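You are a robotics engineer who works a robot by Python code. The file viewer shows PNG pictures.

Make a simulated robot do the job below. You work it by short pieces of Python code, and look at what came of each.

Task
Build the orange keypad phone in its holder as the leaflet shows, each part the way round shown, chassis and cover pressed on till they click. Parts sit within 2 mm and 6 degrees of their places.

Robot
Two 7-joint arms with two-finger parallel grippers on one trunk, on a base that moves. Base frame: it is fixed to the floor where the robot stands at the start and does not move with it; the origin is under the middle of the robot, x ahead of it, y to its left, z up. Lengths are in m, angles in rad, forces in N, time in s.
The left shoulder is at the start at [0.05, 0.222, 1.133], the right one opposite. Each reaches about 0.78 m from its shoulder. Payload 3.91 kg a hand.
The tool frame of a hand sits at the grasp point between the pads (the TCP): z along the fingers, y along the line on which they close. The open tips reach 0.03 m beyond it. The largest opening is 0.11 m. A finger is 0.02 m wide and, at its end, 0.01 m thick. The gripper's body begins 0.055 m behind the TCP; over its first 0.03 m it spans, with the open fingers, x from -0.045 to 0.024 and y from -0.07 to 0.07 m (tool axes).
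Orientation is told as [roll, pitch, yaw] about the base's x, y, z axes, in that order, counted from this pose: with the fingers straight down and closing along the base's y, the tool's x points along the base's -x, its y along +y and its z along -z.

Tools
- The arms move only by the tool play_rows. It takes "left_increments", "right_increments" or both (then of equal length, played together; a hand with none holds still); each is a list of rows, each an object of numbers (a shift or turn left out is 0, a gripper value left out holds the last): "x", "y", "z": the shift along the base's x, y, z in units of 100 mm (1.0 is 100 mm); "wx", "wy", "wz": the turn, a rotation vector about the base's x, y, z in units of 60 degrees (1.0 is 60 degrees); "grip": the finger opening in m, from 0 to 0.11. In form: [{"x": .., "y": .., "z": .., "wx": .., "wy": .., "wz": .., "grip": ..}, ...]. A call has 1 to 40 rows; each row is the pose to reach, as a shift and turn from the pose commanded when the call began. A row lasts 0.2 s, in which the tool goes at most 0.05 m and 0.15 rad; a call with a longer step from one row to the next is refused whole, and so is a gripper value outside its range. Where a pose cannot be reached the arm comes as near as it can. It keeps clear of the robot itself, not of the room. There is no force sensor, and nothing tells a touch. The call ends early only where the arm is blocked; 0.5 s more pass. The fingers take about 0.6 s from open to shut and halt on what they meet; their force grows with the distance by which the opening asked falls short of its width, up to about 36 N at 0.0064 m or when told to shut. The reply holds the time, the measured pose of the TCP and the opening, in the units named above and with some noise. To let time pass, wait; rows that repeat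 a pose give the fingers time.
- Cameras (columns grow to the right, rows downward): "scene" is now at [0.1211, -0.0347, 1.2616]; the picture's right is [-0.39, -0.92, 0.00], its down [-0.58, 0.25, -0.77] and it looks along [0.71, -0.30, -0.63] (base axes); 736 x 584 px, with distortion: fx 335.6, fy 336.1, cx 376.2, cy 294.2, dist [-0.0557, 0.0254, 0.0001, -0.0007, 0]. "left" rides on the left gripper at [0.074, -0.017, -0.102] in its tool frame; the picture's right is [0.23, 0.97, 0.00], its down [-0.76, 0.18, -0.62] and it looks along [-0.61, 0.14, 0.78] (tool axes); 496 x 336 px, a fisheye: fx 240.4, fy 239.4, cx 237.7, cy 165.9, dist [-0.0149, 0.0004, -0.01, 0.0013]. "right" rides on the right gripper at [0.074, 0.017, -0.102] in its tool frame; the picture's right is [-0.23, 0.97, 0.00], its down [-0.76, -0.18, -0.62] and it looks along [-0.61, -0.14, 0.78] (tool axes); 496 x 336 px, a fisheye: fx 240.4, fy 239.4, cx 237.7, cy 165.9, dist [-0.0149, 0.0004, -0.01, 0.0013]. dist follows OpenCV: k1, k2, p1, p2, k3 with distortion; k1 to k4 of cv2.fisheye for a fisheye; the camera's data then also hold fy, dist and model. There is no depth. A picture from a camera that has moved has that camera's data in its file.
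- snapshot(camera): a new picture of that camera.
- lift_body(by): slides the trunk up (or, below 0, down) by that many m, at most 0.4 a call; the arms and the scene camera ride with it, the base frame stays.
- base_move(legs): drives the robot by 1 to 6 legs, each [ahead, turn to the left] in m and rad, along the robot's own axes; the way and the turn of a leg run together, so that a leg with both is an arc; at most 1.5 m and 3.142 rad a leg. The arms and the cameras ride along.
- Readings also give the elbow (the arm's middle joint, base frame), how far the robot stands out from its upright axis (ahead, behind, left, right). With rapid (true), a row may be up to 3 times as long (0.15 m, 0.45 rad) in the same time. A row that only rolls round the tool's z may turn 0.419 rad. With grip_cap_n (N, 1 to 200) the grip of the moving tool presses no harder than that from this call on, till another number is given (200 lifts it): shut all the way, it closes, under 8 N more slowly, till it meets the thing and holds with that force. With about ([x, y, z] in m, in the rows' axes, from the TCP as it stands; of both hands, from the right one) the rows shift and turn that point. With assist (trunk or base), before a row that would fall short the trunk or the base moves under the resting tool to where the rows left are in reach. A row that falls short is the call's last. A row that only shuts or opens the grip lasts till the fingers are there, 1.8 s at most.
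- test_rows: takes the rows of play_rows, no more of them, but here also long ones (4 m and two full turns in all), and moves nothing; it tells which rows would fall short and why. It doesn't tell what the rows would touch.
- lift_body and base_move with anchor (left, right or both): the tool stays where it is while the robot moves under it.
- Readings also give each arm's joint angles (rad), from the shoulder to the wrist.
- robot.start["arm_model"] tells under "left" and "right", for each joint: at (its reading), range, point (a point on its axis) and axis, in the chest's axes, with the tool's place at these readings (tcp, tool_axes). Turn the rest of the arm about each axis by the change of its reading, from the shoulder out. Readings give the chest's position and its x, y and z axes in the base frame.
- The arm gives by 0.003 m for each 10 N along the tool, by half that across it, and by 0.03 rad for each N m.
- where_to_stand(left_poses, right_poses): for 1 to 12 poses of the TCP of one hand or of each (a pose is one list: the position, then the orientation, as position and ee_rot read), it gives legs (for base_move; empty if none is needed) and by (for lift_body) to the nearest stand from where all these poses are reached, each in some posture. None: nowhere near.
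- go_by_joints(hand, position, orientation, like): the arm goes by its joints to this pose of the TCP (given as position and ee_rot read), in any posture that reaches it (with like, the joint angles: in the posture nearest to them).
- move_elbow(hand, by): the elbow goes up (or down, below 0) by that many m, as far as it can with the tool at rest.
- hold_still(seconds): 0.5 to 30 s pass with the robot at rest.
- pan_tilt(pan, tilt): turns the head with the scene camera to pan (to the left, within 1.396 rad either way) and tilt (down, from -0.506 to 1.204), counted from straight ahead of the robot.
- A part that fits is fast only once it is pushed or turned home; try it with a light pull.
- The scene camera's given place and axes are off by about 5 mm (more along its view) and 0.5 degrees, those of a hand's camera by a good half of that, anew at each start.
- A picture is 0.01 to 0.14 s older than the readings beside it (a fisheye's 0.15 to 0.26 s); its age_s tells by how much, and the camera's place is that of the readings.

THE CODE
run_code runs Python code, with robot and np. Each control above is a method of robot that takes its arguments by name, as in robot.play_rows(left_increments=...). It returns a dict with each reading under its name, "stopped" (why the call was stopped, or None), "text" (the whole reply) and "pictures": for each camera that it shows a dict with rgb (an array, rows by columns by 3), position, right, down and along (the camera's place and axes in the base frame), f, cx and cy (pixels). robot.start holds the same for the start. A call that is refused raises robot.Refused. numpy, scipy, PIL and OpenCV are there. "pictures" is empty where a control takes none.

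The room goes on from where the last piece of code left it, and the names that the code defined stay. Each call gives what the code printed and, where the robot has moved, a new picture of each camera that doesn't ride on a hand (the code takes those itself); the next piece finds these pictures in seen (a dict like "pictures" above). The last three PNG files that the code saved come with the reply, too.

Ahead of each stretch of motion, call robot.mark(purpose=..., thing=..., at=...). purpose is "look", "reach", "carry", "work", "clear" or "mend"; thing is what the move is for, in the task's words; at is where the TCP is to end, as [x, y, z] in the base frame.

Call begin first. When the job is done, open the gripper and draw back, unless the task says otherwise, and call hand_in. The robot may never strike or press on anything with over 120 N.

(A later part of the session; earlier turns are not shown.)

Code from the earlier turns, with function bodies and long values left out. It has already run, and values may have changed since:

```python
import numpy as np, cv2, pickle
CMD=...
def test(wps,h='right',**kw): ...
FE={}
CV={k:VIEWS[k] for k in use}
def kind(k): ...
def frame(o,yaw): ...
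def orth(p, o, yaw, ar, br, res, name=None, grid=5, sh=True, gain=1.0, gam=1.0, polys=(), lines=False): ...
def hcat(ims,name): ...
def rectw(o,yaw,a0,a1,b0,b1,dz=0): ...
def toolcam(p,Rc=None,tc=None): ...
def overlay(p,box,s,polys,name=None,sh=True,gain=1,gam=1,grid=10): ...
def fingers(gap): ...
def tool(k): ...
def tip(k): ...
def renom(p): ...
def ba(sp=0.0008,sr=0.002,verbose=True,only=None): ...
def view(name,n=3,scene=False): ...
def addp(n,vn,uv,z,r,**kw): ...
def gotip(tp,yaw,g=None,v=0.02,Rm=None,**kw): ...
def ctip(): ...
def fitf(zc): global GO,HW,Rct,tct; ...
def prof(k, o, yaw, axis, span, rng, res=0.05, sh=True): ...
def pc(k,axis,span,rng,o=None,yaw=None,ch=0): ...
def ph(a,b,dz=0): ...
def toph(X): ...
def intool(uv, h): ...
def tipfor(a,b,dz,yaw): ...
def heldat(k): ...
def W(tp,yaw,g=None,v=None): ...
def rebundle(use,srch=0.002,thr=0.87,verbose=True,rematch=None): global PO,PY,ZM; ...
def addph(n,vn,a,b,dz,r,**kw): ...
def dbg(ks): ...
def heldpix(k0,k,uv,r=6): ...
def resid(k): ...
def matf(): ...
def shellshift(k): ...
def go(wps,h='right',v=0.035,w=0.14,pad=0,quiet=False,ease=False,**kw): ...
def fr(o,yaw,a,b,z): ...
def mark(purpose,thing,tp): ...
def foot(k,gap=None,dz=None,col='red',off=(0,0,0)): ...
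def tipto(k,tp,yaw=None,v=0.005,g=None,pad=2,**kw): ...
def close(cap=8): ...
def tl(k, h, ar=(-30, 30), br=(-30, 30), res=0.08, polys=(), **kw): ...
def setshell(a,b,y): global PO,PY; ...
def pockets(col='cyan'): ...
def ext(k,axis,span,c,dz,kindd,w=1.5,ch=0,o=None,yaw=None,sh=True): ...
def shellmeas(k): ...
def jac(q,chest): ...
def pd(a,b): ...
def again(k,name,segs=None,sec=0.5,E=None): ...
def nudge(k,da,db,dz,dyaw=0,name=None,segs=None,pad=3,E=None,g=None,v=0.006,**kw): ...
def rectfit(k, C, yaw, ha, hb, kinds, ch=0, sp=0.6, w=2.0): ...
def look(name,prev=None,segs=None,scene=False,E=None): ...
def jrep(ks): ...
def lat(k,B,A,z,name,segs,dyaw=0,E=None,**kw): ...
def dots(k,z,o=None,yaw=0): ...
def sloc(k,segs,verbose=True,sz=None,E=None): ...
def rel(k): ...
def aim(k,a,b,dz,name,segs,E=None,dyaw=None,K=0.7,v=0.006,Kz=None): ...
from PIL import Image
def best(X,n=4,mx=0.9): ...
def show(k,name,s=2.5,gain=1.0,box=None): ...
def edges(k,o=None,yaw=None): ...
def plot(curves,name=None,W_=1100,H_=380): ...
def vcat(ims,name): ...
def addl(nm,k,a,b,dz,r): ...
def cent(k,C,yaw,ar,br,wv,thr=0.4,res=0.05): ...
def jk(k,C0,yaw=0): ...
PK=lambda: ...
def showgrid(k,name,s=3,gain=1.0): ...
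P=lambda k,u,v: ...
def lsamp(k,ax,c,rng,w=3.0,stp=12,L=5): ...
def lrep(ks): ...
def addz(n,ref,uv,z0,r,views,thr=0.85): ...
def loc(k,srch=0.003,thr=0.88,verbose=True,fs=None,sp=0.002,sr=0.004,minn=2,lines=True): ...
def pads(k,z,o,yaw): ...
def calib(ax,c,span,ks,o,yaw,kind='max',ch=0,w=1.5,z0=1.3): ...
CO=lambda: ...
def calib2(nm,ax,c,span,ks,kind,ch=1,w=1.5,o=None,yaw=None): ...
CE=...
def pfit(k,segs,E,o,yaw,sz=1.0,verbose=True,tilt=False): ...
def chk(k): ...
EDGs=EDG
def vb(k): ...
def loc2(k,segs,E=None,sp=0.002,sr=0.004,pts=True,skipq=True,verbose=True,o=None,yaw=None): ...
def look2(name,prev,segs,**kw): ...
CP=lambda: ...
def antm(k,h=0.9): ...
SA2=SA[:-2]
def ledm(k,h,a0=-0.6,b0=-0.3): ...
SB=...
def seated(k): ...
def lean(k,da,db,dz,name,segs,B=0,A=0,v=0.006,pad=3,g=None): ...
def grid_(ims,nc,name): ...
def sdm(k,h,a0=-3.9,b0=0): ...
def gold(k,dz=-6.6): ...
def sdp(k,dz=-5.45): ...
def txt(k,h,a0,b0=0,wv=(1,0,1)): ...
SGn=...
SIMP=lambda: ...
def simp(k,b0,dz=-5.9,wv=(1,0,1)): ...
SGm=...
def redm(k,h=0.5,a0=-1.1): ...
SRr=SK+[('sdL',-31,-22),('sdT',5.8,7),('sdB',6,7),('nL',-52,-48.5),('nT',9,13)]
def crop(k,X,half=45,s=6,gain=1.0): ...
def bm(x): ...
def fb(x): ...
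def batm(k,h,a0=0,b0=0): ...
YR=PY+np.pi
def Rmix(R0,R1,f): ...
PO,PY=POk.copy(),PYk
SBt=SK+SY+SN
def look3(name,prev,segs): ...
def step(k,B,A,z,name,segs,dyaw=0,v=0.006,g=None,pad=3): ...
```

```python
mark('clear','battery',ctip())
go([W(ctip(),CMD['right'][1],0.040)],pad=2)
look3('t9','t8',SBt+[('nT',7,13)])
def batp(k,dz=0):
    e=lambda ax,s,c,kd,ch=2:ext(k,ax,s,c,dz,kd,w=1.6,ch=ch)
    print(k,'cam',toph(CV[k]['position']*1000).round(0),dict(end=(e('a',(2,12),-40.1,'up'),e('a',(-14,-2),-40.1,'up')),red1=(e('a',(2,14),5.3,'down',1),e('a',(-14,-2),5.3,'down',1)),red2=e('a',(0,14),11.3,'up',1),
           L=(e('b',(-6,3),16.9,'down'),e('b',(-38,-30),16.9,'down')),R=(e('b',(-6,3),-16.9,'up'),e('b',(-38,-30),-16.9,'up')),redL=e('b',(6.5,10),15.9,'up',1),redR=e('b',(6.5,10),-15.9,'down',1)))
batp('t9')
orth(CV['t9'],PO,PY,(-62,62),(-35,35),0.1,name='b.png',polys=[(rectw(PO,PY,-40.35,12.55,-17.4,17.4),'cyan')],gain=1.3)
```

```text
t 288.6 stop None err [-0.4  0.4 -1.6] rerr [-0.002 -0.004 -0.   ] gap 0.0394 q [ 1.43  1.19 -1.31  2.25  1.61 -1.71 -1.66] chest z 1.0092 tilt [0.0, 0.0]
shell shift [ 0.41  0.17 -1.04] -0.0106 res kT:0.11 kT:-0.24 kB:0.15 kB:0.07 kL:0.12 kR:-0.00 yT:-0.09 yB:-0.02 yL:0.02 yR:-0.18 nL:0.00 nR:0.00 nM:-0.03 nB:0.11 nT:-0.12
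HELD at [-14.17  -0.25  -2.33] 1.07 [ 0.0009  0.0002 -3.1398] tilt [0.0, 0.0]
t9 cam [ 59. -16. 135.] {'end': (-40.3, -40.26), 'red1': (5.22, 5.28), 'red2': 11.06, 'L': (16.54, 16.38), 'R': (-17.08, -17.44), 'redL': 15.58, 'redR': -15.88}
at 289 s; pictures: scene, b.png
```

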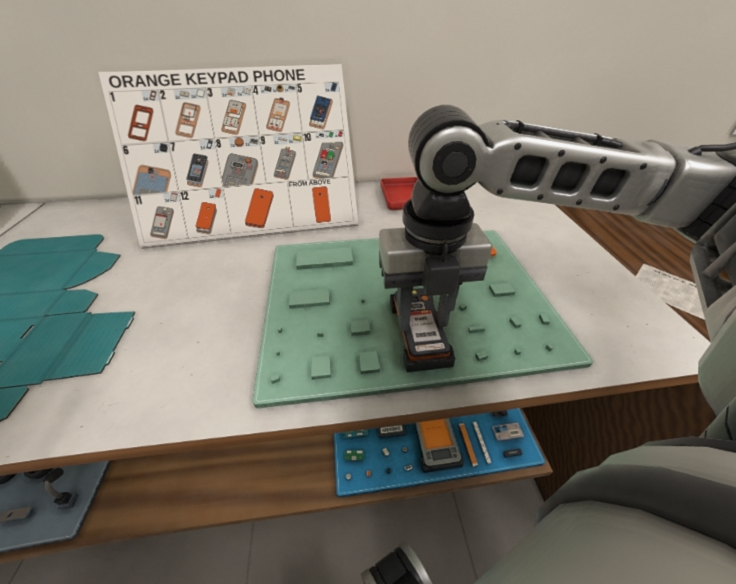

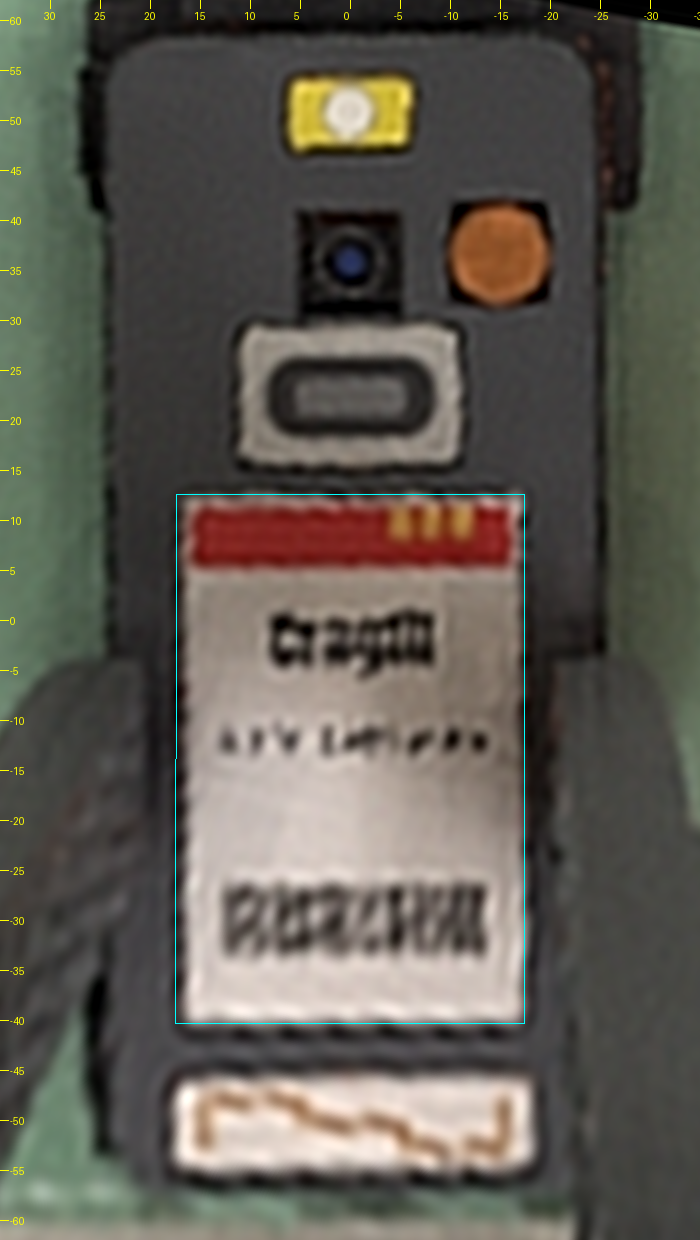

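```python
Xc=np.array([783,-400,803]); ks=best(Xc,300)
for r in ks[:24]:
    c=CV[r[1]]['position']*1000-Xc; print(r[0],r[1],c.round(0),end=' | ')
ims=[orth(CV[k],Xc/1000,1.39,(-72,72),(-38,38),0.15,gain=1.1) for k in ('l1','l3','a1')]
grid_(ims,3,'a.png')
grid_([crop(k,Xc,half=60,s=5) for k in ('g1','n3','w1')],3,'b.png')
sc=seen['scene']; Image.fromarray(np.clip(sc['rgb'],0,255).astype(np.uint8)).crop((125,175,365,250)).resize((1440,450),Image.BICUBIC).save('c.png')
```

```text
0.6 l3 [  2. -79. 122.] | 0.6 l4 [  2. -79. 121.] | 0.6 l6 [  3. -79. 122.] | 0.61 l2 [  2. -78. 123.] | 0.61 l5 [  3. -79. 122.] | 0.65 l1 [  6. -76. 138.] | 0.76 k2 [-126.  -58.  119.] | 0.77 k3 [-127.  -59.  120.] | 0.78 n2 [-142.   24.  121.] | 0.78 n3 [-142.   24.  119.] | 0.78 n4 [-142.   22.  122.] | 0.78 k1 [-124.  -53.  129.] | 0.85 n1b [-141.   22.  147.] | 0.85 c2 [-113.  116.  123.] | 0.85 c3 [-113.  116.  123.] | 0.86 n1 [-141.   21.  148.] | 0.88 c1 [-114.  118.  133.] | 0.92 d11 [-155.   70.  142.] | 0.92 d12 [-155.   70.  142.] | 0.95 r3 [-129.  145.  119.] | 0.96 j2 [-22. 196. 121.] | 0.96 j3 [-22. 196. 121.] | 0.96 j3b [-22. 196. 121.] | 0.96 j4 [-22. 196. 121.] |
at 289 s; pictures: a.png, b.png, c.png
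```

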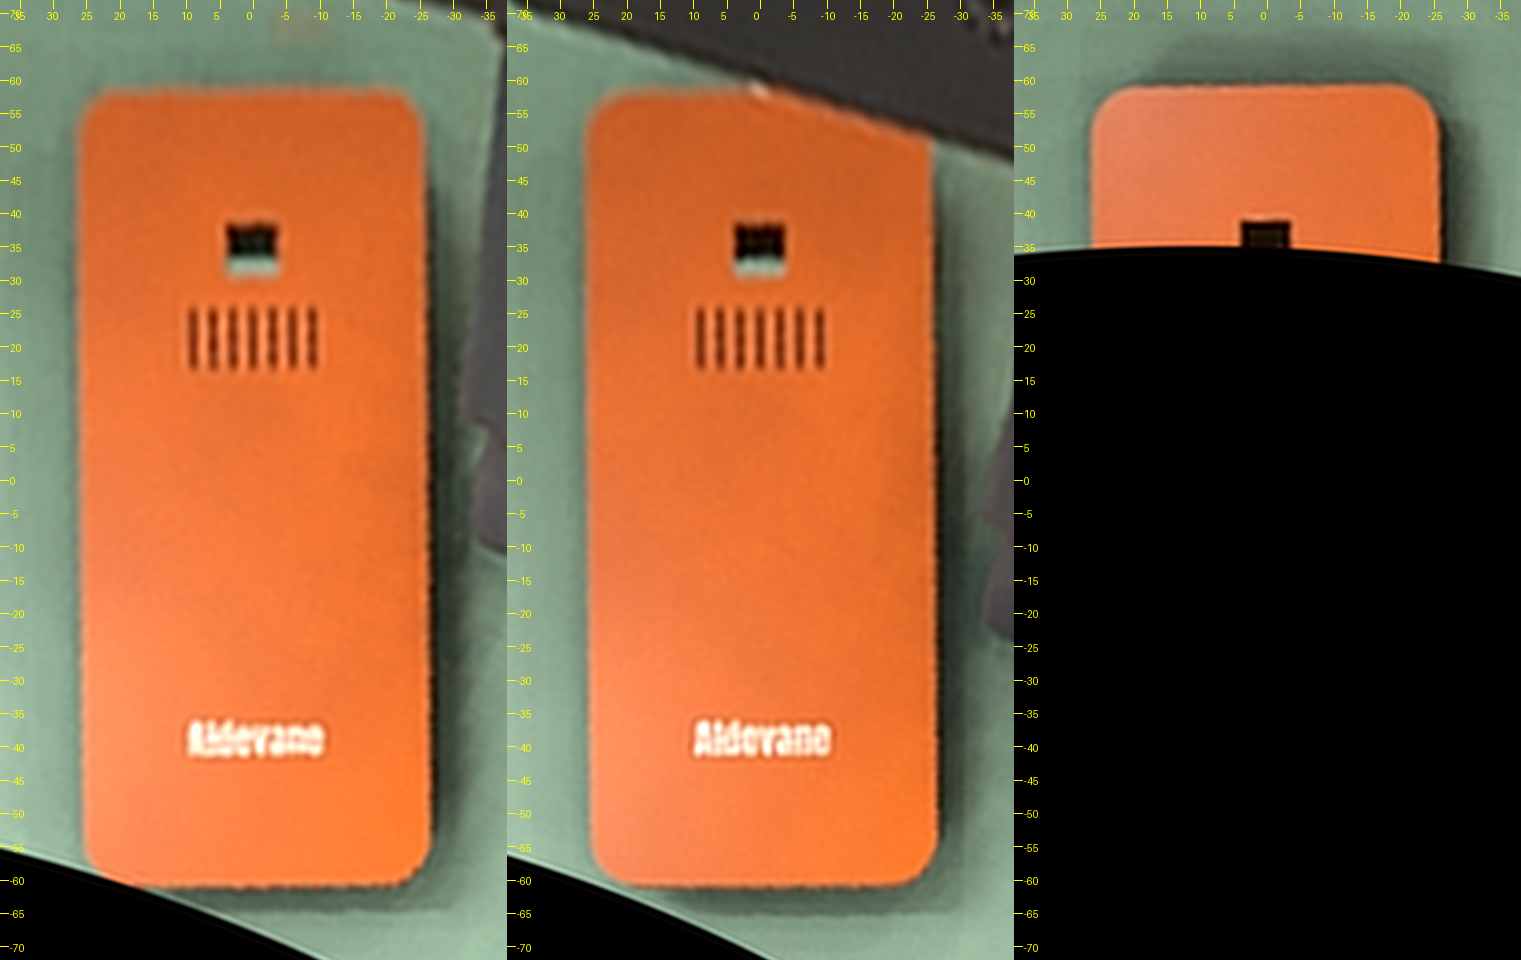

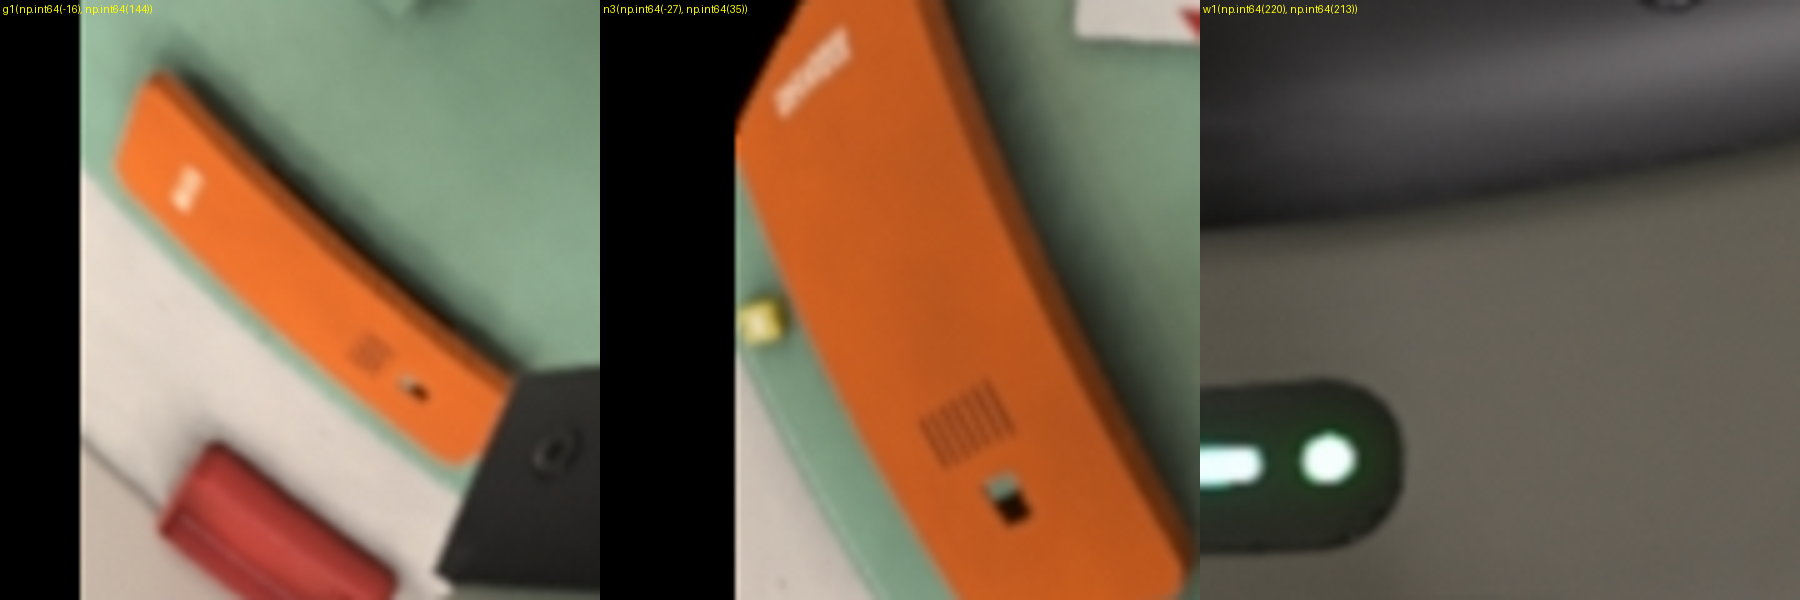

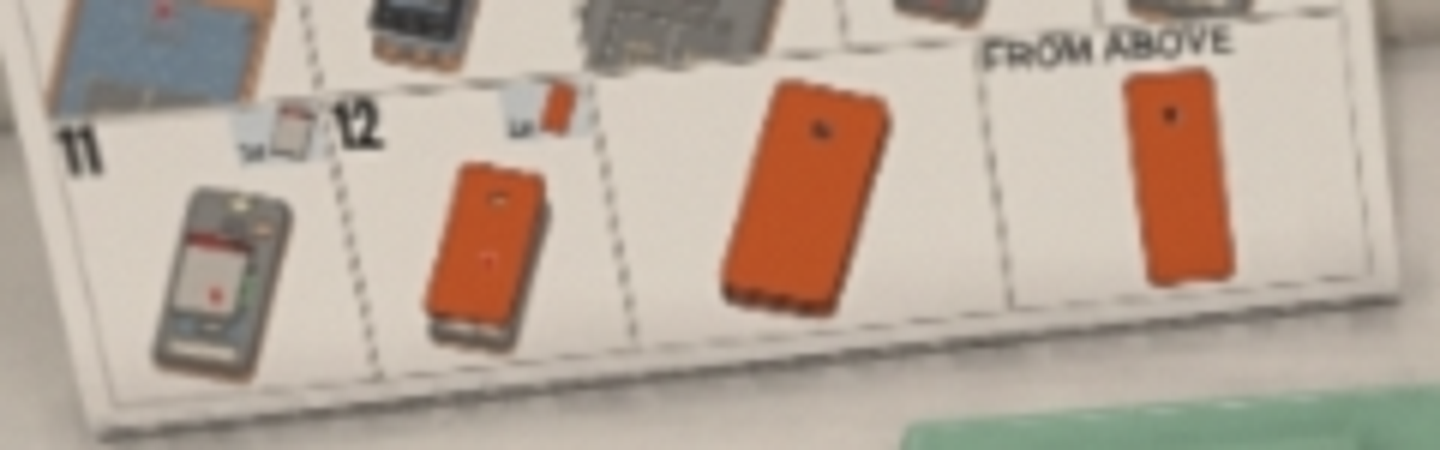

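```python
Cc0=fr(Xc,1.39,-1,0,803); yc=1.39
ims=[orth(CV[k],Cc0/1000,yc,(-65,65),(-32,45),0.15,gain=1.2) for k in ('n3','k2','c2')]
grid_(ims,3,'a.png')
for k in ('l1','l3','a1','n3','n1','k2','c2','j2','g1'):
    d=CV[k]['position']*1000-Cc0; _,ea_,eb_=frame([0,0,0],yc); cam=np.array([d@ea_,d@eb_,d[2]])
    e=lambda ax,s,c,kd,ch=[1,-1,0],w=2.0:ext(k,ax,s,c,0,kd,w=w,ch=ch,o=Cc0/1000,yaw=yc)
    try: g=np.round(cent(k,Cc0,yc,(15,29),(-12,12),[-1,0,0],0.45)[:2],2)
    except Exception as ex: g=None
    print(k,cam.round(0),'grille',g,'R',e('b',(-30,30),-26,'up'),'L top',e('b',(-20,30),26,'down',0,1.5),'L low',e('b',(-20,30),26+5*(cam[1]-26)/cam[2],'down',w=2.5) if cam[1]>60 else '','T',e('a',(-15,15),59.8,'down'),'B',e('a',(-15,15),-59.8,'up'))
```

```text
l1 [-72. -20. 138.] grille [22.25  0.03] R -26.32 L top 26.06 L low  T 59.62 B -60.12
l3 [-76. -16. 122.] grille [22.19  0.17] R -26.3 L top 25.98 L low  T 59.02 B -60.08
a1 [ 37. -24. 133.] grille [nan nan] R None L top None L low  T 60.2 B None
n3 [ -1. 144. 119.] grille [22.29  1.15] R -25.84 L top 26.24 L low 31.05 T 59.64 B -60.26
n1 [ -4. 143. 148.] grille [22.29  1.04] R -25.66 L top 26.3 L low 30.09 T 59.68 B -59.64
k2 [-79. 113. 119.] grille [22.16  4.56] R -24.64 L top 26.58 L low 30.12 T 60.7 B -59.64
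c2 [ 95. 132. 123.] grille [24.94 -3.34] R -24.64 L top 26.58 L low 30.48 T 58.42 B -58.06
j2 [190.  57. 121.] grille [23.16  4.67] R -25.54 L top 25.22 L low  T 61.32 B -61.6
g1 [-14. 272. 131.] grille [22.16  1.74] R -24.98 L top 27.12 L low 37.09 T 58.76 B -59.36
at 289 s; pictures: a.png
```

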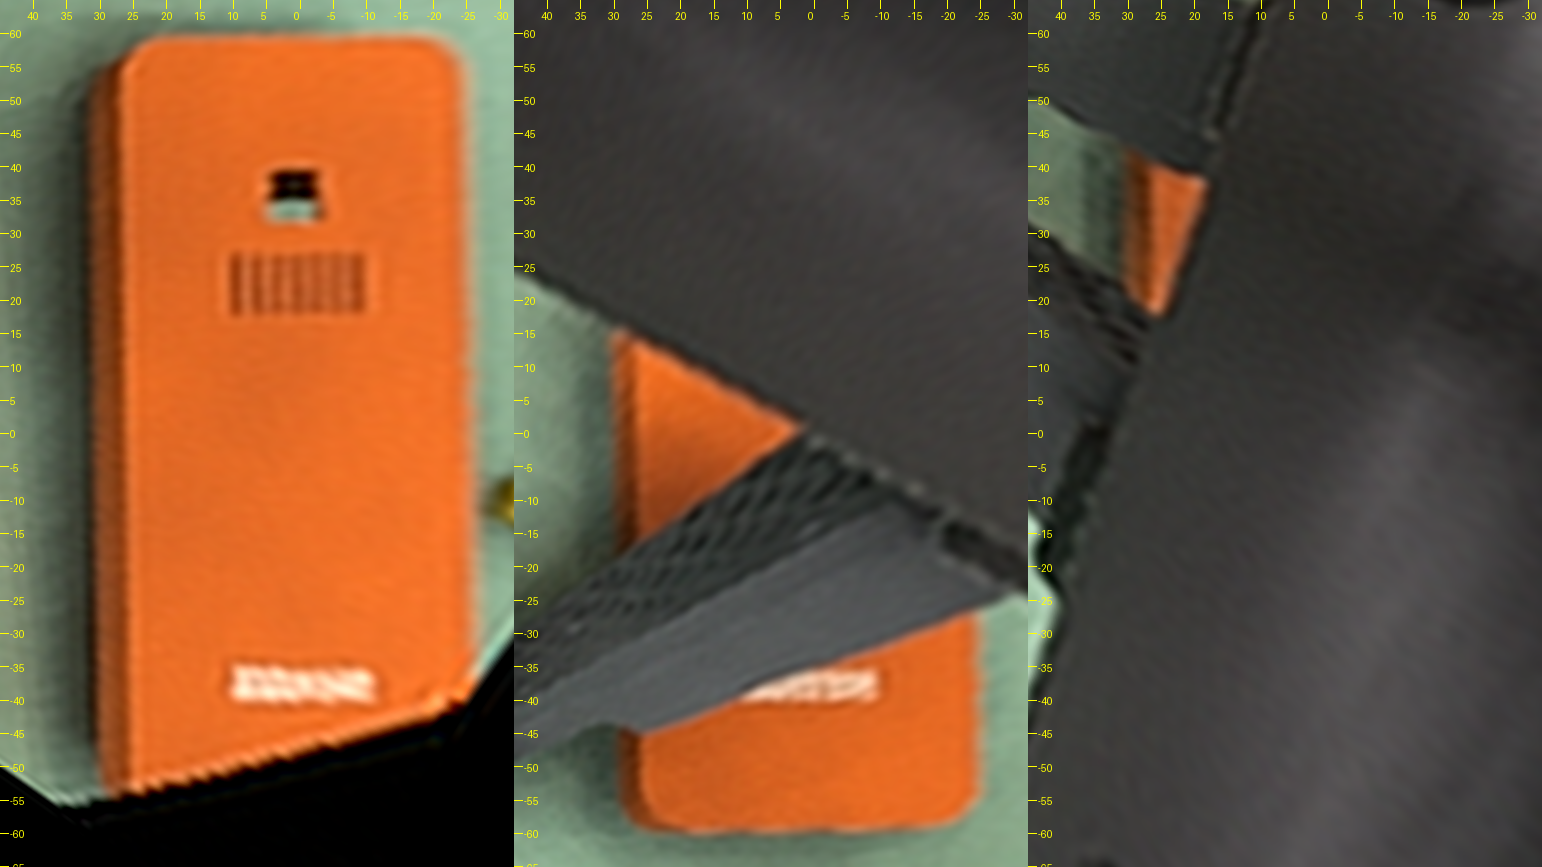

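```python
Cc=fr(Cc0,yc,-0.2,0,802.8); yc=1.394
c=ctip(); tg=fr(Cc,yc,0,0,810.5)+np.array([1.5,-0.5,0.2]); mark('reach','cover',tg)
wps=[W(c+[0,0,9],YR,v=0.01),W(c+[22,-18,24],YR-0.25,0.062),W(c*0.3+tg*0.7+[0,0,22],1.85),W(tg+[-2,2,10],yc+0.04),W(tg,yc,v=0.01)]
print(test(wps)); go(wps,v=0.035,pad=3,grip_cap_n=20)
look('u1',None)
showgrid('u1','a.png',2.5)
tl('u1',-7.7,(-68,68),(-45,45),0.12,name='b.png')
```

```text
every row is in reach
t 292.3 stop None err [-1.   1.7 -0.6] rerr [0.002 0.005 0.002] gap 0.0615 q [ 1.42  1.18 -1.3   1.47  1.5  -1.7  -0.88] chest z 1.0097 tilt [0.0, 0.0]
u1 3 K med 0.12 tip [ 782.88 -399.82  810.72] tip-cmd [-1.41  1.86  0.02] rot [-0.1  1.  -0.7] read-cmd [-1.   1.7 -0.6] bad []
at 292 s; pictures: scene, a.png, b.png
```

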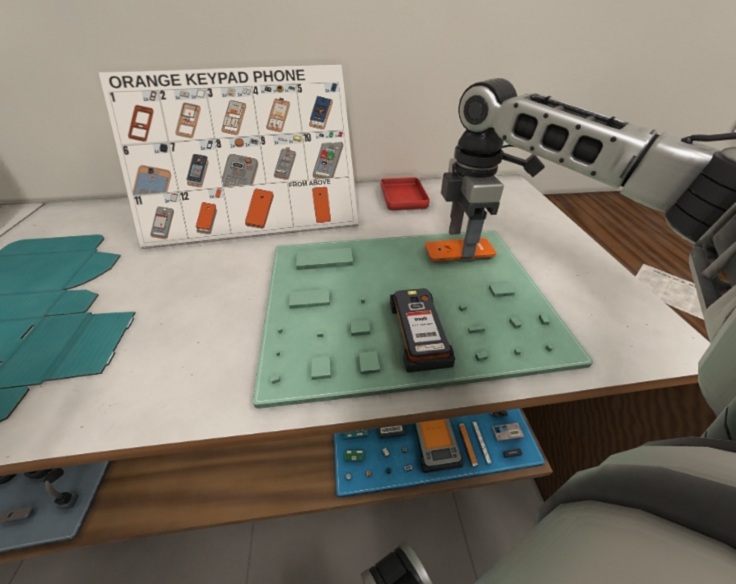

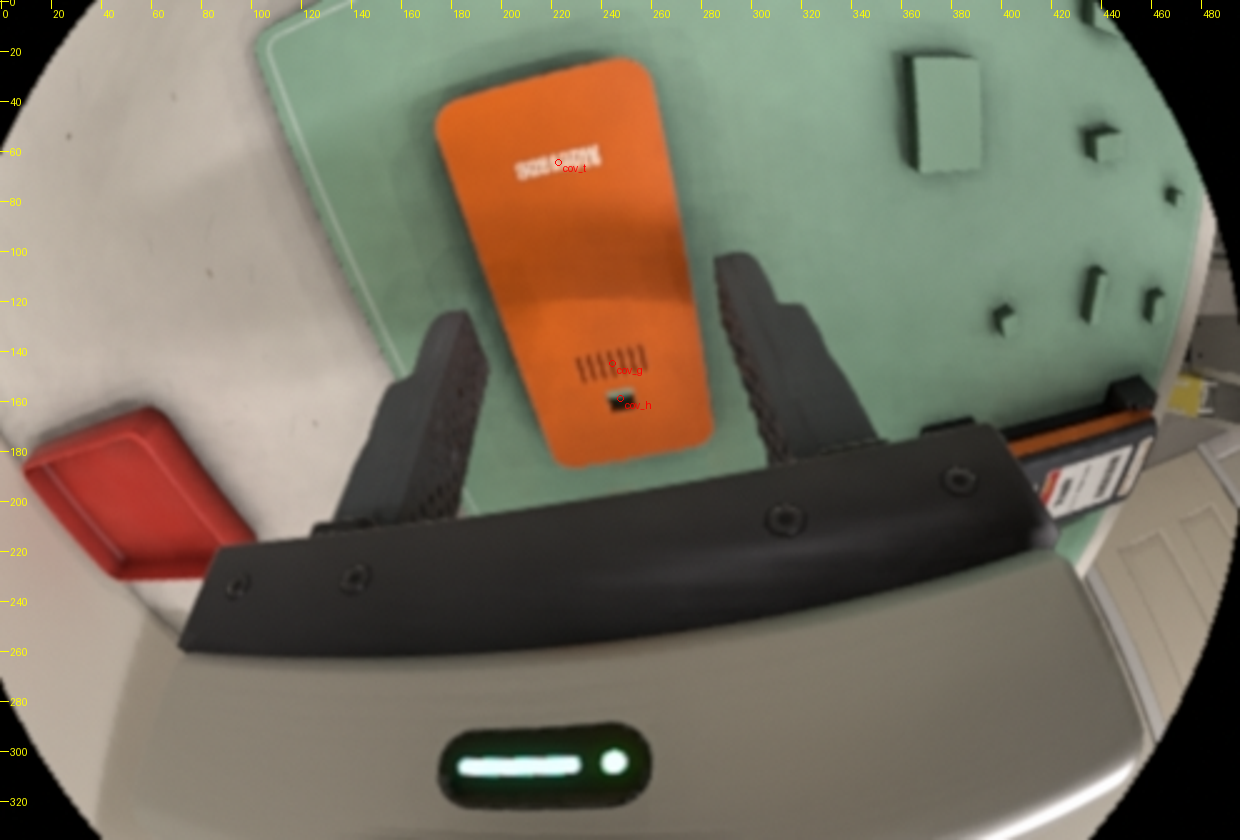

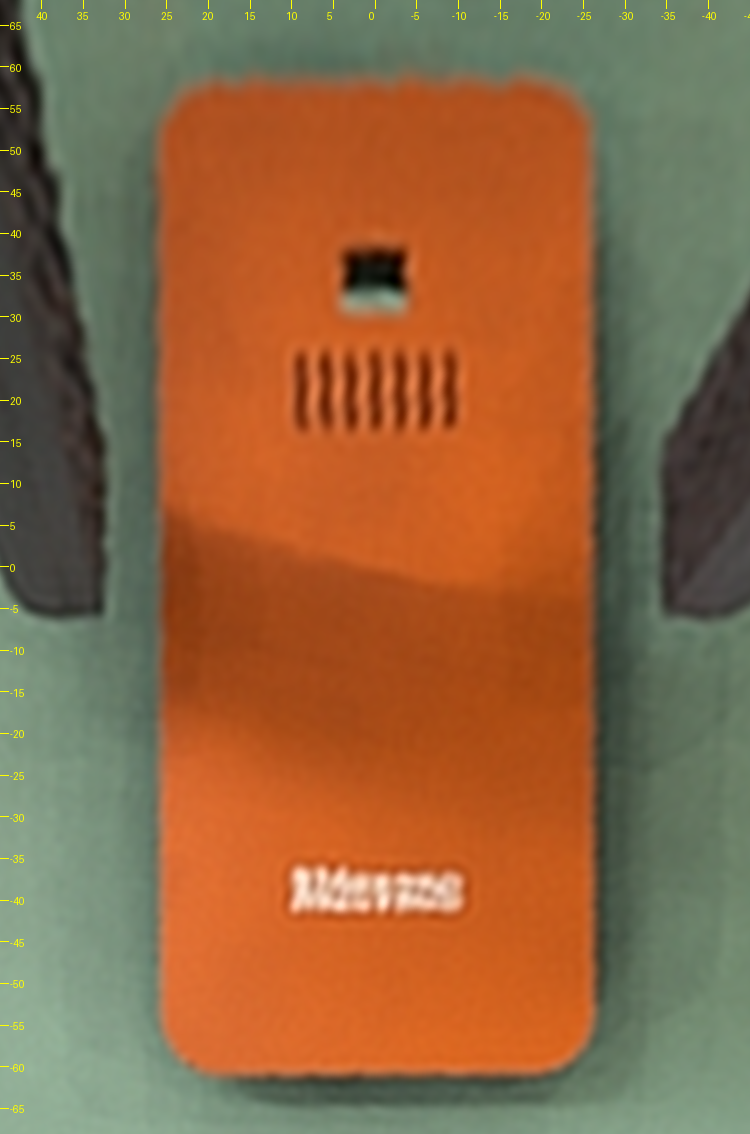

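```python
OR=[1,-1,0]
CVE=dict(T=('a',59.8,0,'down',OR),B=('a',-59.8,0,'up',OR),L=('b',26.1,0,'down',OR),R=('b',-26.1,0,'up',OR))
CVS=[('T',-16,0),('T',0,16),('B',-16,0),('B',0,16),('L',-50,-35),('L',-35,-18),('L',25,38),('L',38,50),('R',-50,-35),('R',-35,-18),('R',25,38),('R',38,50)]
def covm(k,h,a0=0,b0=0,segs=None,**kw):
    tl(k,h); return pfit(k+'_t',segs or CVS,CVE,[a0,b0,h],0.0,**kw)
o_,y_=covm('u1',-7.8,-1.2,-0.2)
_,ea_,eb_=frame([0,0,0],yc); c=ctip(); d=o_[0]*ea_+o_[1]*eb_+[0,0,-11.4]
mark('reach','cover',c+d)
go([W(c+d,CMD['right'][1],0.058,v=0.005)],pad=3)
look('u2','u1'); print(802.8-tip('u2')[2]*1000)
o_,y_=covm('u2',3.5,0,0)
tl('u2',o_[2],(-68,68),(-45,45),0.12,name='b.png')
```

```text
u1_t o [-1.17 -0.22 -8.04] yaw 0.0032  n 12 rms 0.02 bad []
t 293.6 stop None err [ 1.4  0.8 -1.2] rerr [0.002 0.005 0.004] gap 0.0575 q [ 1.45  1.19 -1.38  1.46  1.52 -1.65 -0.89] chest z 1.0075 tilt [0.0, 0.0]
u2 3 K med 0.08 tip [ 783.3  -401.13  798.76] tip-cmd [-0.99  1.75 -0.54] rot [-1.4 -0.5 -1. ] read-cmd [ 1.4  0.8 -1.2] bad []
4.0407754570053385
u2_t o [0.03 0.47 3.83] yaw 0.0027  n 12 rms 0.02 bad []
at 294 s; pictures: scene, b.png
```

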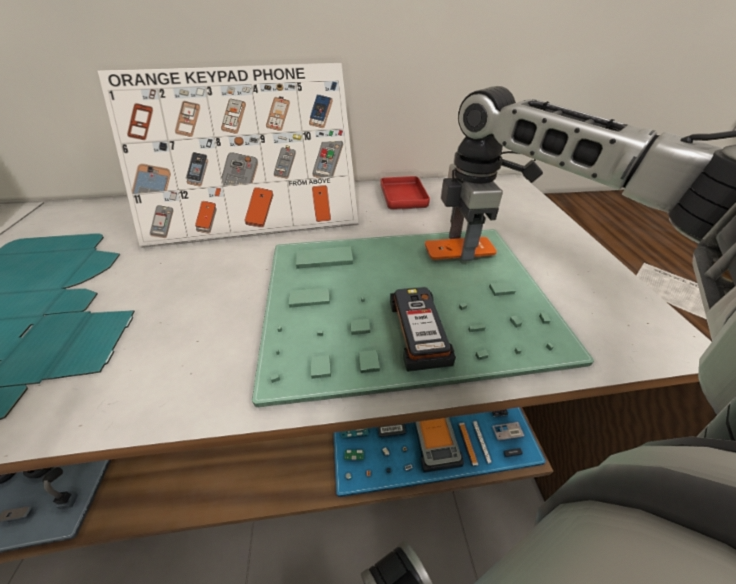

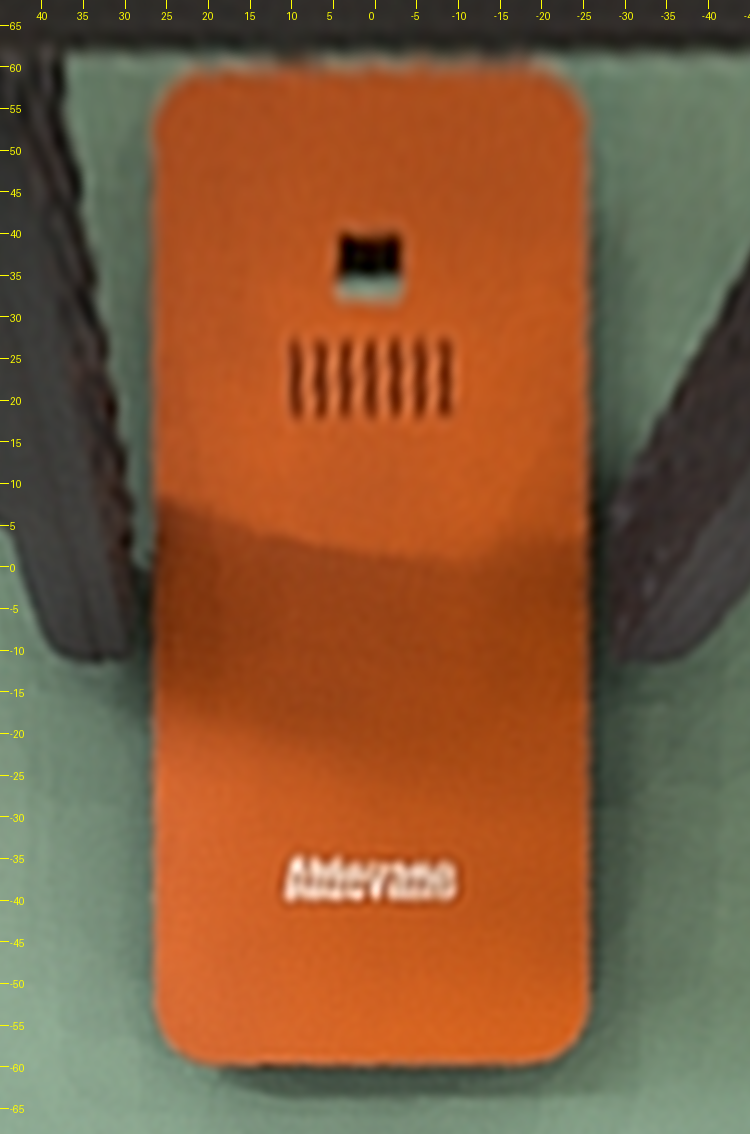

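```python
for n in ('cov_h','cov_t','cov_g'): FE[n]['gone']=True
go([W(ctip()+[0,0,1.0],CMD['right'][1],0.0548)],v=0.006,pad=1,quiet=True)
go([W(ctip(),CMD['right'][1],0.046)],grip_cap_n=14,pad=2)
view('u3')
o_,y_=covm('u3',2.9,0,0,tilt=True)
tl('u3',o_[2],(-68,68),(-45,45),0.12,name='b.png')
```

```text
t 295.3 stop None err [ 0.   2.3 -0.7] rerr [0.002 0.005 0.002] gap 0.0515 q [ 1.46  1.2  -1.38  1.47  1.52 -1.65 -0.88] chest z 1.0075 tilt [0.0, 0.0]
u3_t o [ 0.01 -0.03  3.55] yaw 0.0018 dz/da -0.0000 dz/db 0.0386 n 12 rms 0.01 bad []
at 295 s; pictures: scene, b.png
```

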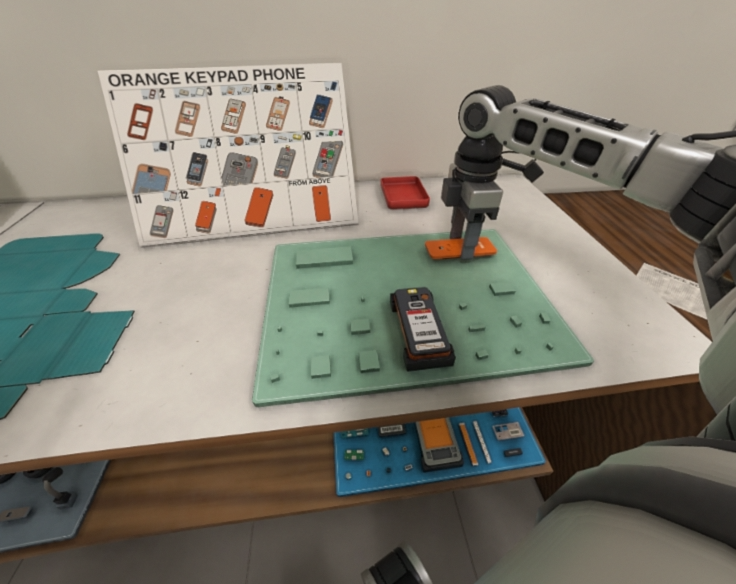

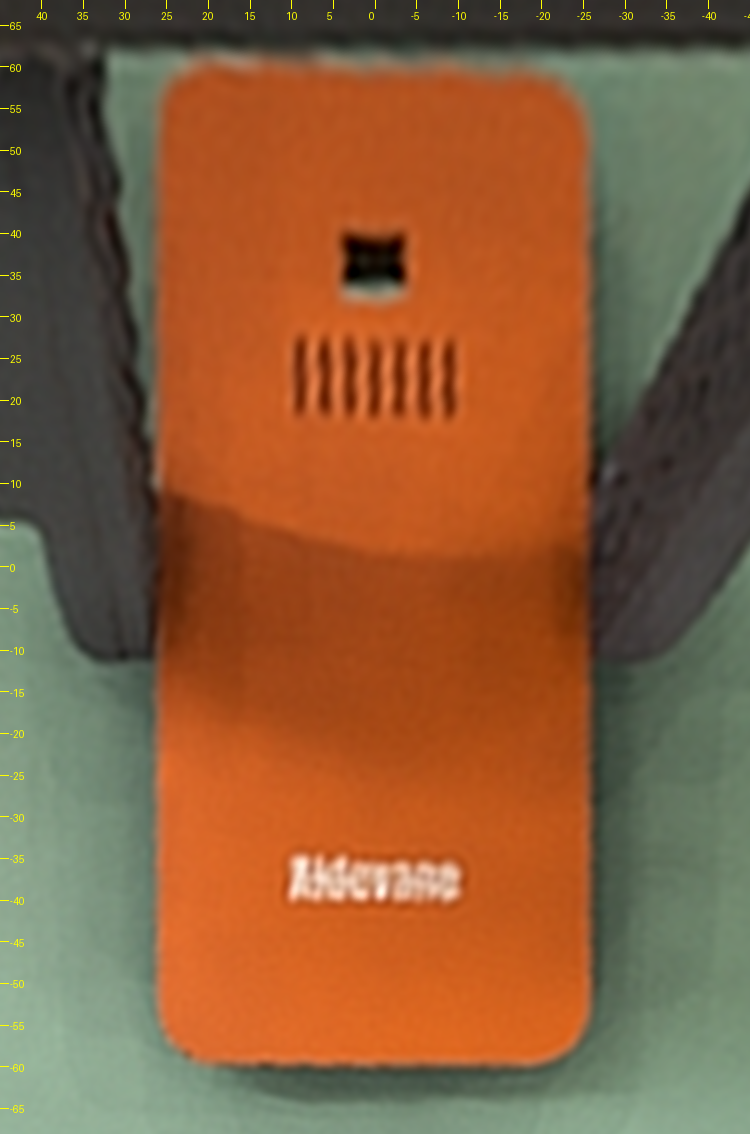

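```python
setshell(0.45,-0.1,-0.009); PO[2]-=0.00025
mark('carry','cover',ph(0,0,0))
go([W(ctip()+[0,0,14],CMD['right'][1],v=0.006)],pad=2)
view('u4')
o_,y_=covm('u4',3.5,0,0,tilt=True)
tl('u4',o_[2],(-68,68),(-45,45),0.12,name='b.png')
print(CE); print(EDGs)
```

```text
t 296.4 stop None err [ 0.2 -0.1 -1.8] rerr [0.003 0.005 0.002] gap 0.0515 q [ 1.48  1.19 -1.36  1.46  1.53 -1.69 -0.89] chest z 1.0075 tilt [0.0, 0.0]
u4_t o [ 0.05 -0.03  3.43] yaw 0.002 dz/da 0.0031 dz/db 0.0366 n 12 rms 0.05 bad []
{'antT': ('a', -45.55, 0, 'up', 0), 'antB': ('a', -54.65, 0, 'down', 0), 'spT': ('a', 29.4, 0, 'up', 0), 'spB': ('a', 15.5, 0, 'down', 0), 'vbT': ('a', 41.75, 0, 'up', 0), 'vbB': ('a', 32.0, 0, 'down', 0), 'ldT': ('a', 54.2, 0, 'up', 0), 'ldB': ('a', 47.35, 0, 'down', 0), 'bayT': ('a', 12.35, 0, 'up', 0), 'antL': ('b', 18.0, 0, 'up', 0), 'antR': ('b', -18.05, 0, 'down', 0), 'spL': ('b', 10.92, 0, 'up', 0), 'spR': ('b', -10.88, 0, 'down', 0), 'vbL': ('b', -10.05, 0, 'up', 0), 'vbR': ('b', -19.7, 0, 'down', 0), 'ldL': ('b', 5.9, 0, 'up', 0), 'ldR': ('b', -5.85, 0, 'down', 0), 'bayR': ('b', -17.3, 0, 'down', 0)}
{'rimR': ('b', -25.2, 1.85, 'max'), 'rimL': ('b', 25.1, 1.85, 'max'), 'rimT': ('a', 57.85, 1.85, 'max'), 'rimB': ('a', -60.25, 1.85, 'max'), 'dL': ('b', 19.15, -1.9, 'min'), 'dR': ('b', -19.15, -1.9, 'min'), 'kL': ('b', 21.15, -1.9, 'min'), 'kR': ('b', -21.15, -1.9, 'min'), 'kB': ('a', -50.2, -1.9, 'min'), 'kT': ('a', -15.95, -1.9, 'min'), 'dT': ('a', 44.8, -1.9, 'min'), 'oL': ('b', 26.25, 1.5, 'down', [1, -1, 0]), 'oR': ('b', -26.28, 1.5, 'up', [1, -1, 0]), 'simT': ('a', 10.76, 2.7, 'max', 0), 'simB': ('a', -15.61, 2.7, 'max', 0), 'simL': ('b', 16.5, 2.7, 'max', 0), 'simM': ('b', 0, 2.7, 'max', 0), 'simR': ('b', -16.5, 2.7, 'max', 0), 'sdT': ('a', -22.05, 2.7, 'max',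 0), 'sdB': ('a', -34.43, 2.7, 'max', 0), 'sdL': ('b', 8.16, 2.7, 'max', 0), 'sdR': ('b', -8.16, 2.7, 'max', 0), 'coT': ('a', 39.08, 2.9, 'max', 0), 'coB': ('a', 29.56, 2.9, 'max', 0), 'coL': ('b', 4.76, 2.9, 'max', 0), 'coR': ('b', -4.7, 2.9, 'max', 0)}
at 296 s; pictures: scene, b.png
```

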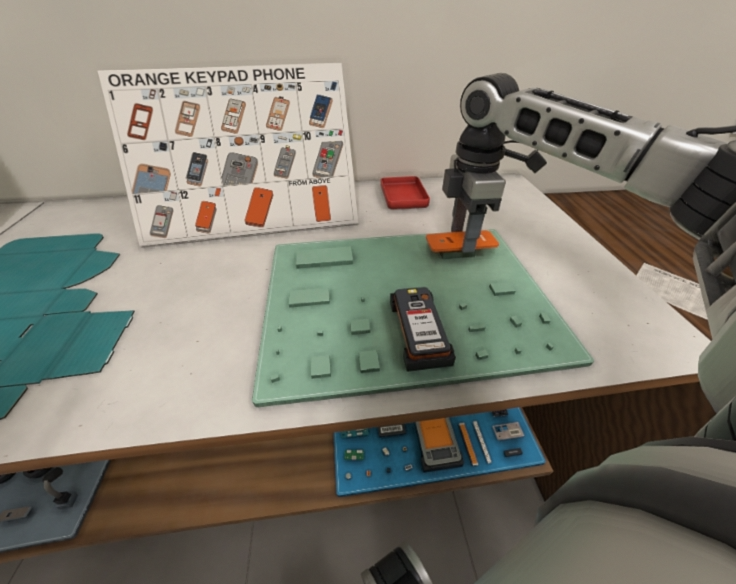

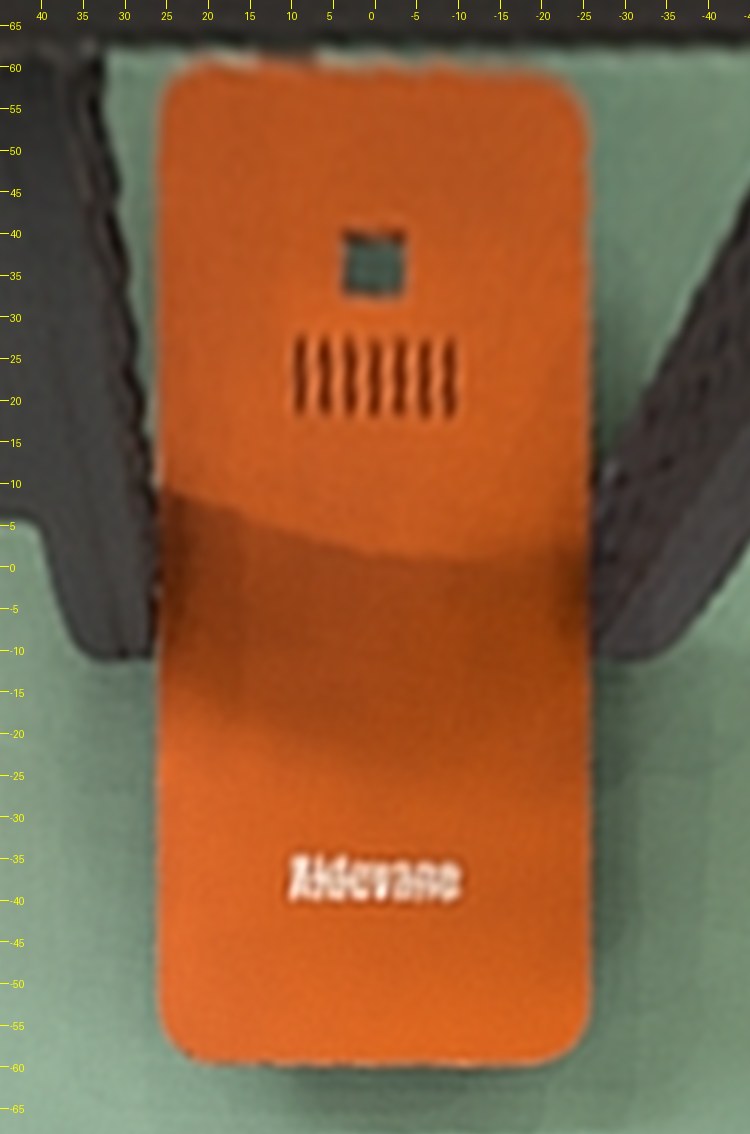

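```python
POk,PYk=PO.copy(),PY
for k,sg in (('g6',SGn),('g9',SGn[:1]+SGn[3:]),('g13',SGm),('t9',SBt+[('nT',7,13)]),('t5',SBt),('r7',SRr),('l7',SB),('a9',SA2)):
    PO,PY=POk.copy(),PYk
    sloc(k,sg,verbose=False); sloc(k,sg,verbose=False)
    e=lambda ax,s,c,kd:ext(k,ax,s,c,0,kd,w=1.8,ch=2)
    print(k,toph(CV[k]['position']*1000).round(0),'T',e('a',(-12,12),58.3,'down'),'B',e('a',(-12,12),-58.3,'up'),'L',[e('b',s,24.3,'down') for s in((-52,-45),(-38,-20),(20,38),(45,52))],'R',[e('b',s,-24.3,'up') for s in((-52,-45),(-38,-20),(20,38),(45,52))])
    if k=='g13': orth(CV[k],PO,PY,(-68,-35),(-33,33),0.05,name='a.png',gain=2,polys=[(rectw(PO,PY,-58.3,58.3,-24.4,24.4),'cyan')])
    if k=='t9': orth(CV[k],PO,PY,(35,68),(-33,33),0.05,name='b.png',gain=2,polys=[(rectw(PO,PY,-58.3,58.3,-24.4,24.4),'cyan')])
    if k=='r7': orth(CV[k],PO,PY,(35,68),(-33,33),0.05,name='c.png',gain=2,polys=[(rectw(PO,PY,-58.3,58.3,-24.4,24.4),'cyan')])
PO,PY=POk.copy(),PYk
```

```text
g6 [-74.   6. 135.] T 58.98 B -58.86 L [24.04, 23.84, 24.78, 25.02] R [-25.06, -24.28, -24.02, -24.62]
g9 [-74.   8. 136.] T 59.94 B -58.84 L [23.94, 24.02, 24.84, 24.96] R [-24.88, -24.28, -24.72, -24.58]
g13 [-71.   9. 148.] T 59.46 B -58.68 L [24.28, 23.86, 22.86, 23.28] R [-25.0, -24.22, -25.48, -24.9]
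t9 [ 59. -16. 135.] T 58.54 B -58.56 L [24.0, 23.76, 23.58, 24.44] R [-25.0, -23.18, -24.48, -24.36]
t5 [ 60. -16. 139.] T 58.48 B -58.6 L [24.02, 25.16, 23.58, 24.5] R [-23.3, -25.4, -24.58, -24.48]
r7 [ 71.  -8. 135.] T 58.74 B -59.2 L [23.76, 23.88, 23.96, 24.7] R [-24.24, -25.56, -24.42, -24.8]
l7 [-21.  16. 136.] T 57.48 B None L [None, 24.32, 24.46, 24.8] R [None, -23.94, -23.66, -24.6]
a9 [-125.   16.  146.] T None B -59.08 L [22.74, 23.52, 24.84, 25.06] R [-24.62, -23.74, -23.54, -25.88]
at 296 s; pictures: a.png, b.png, c.png
```

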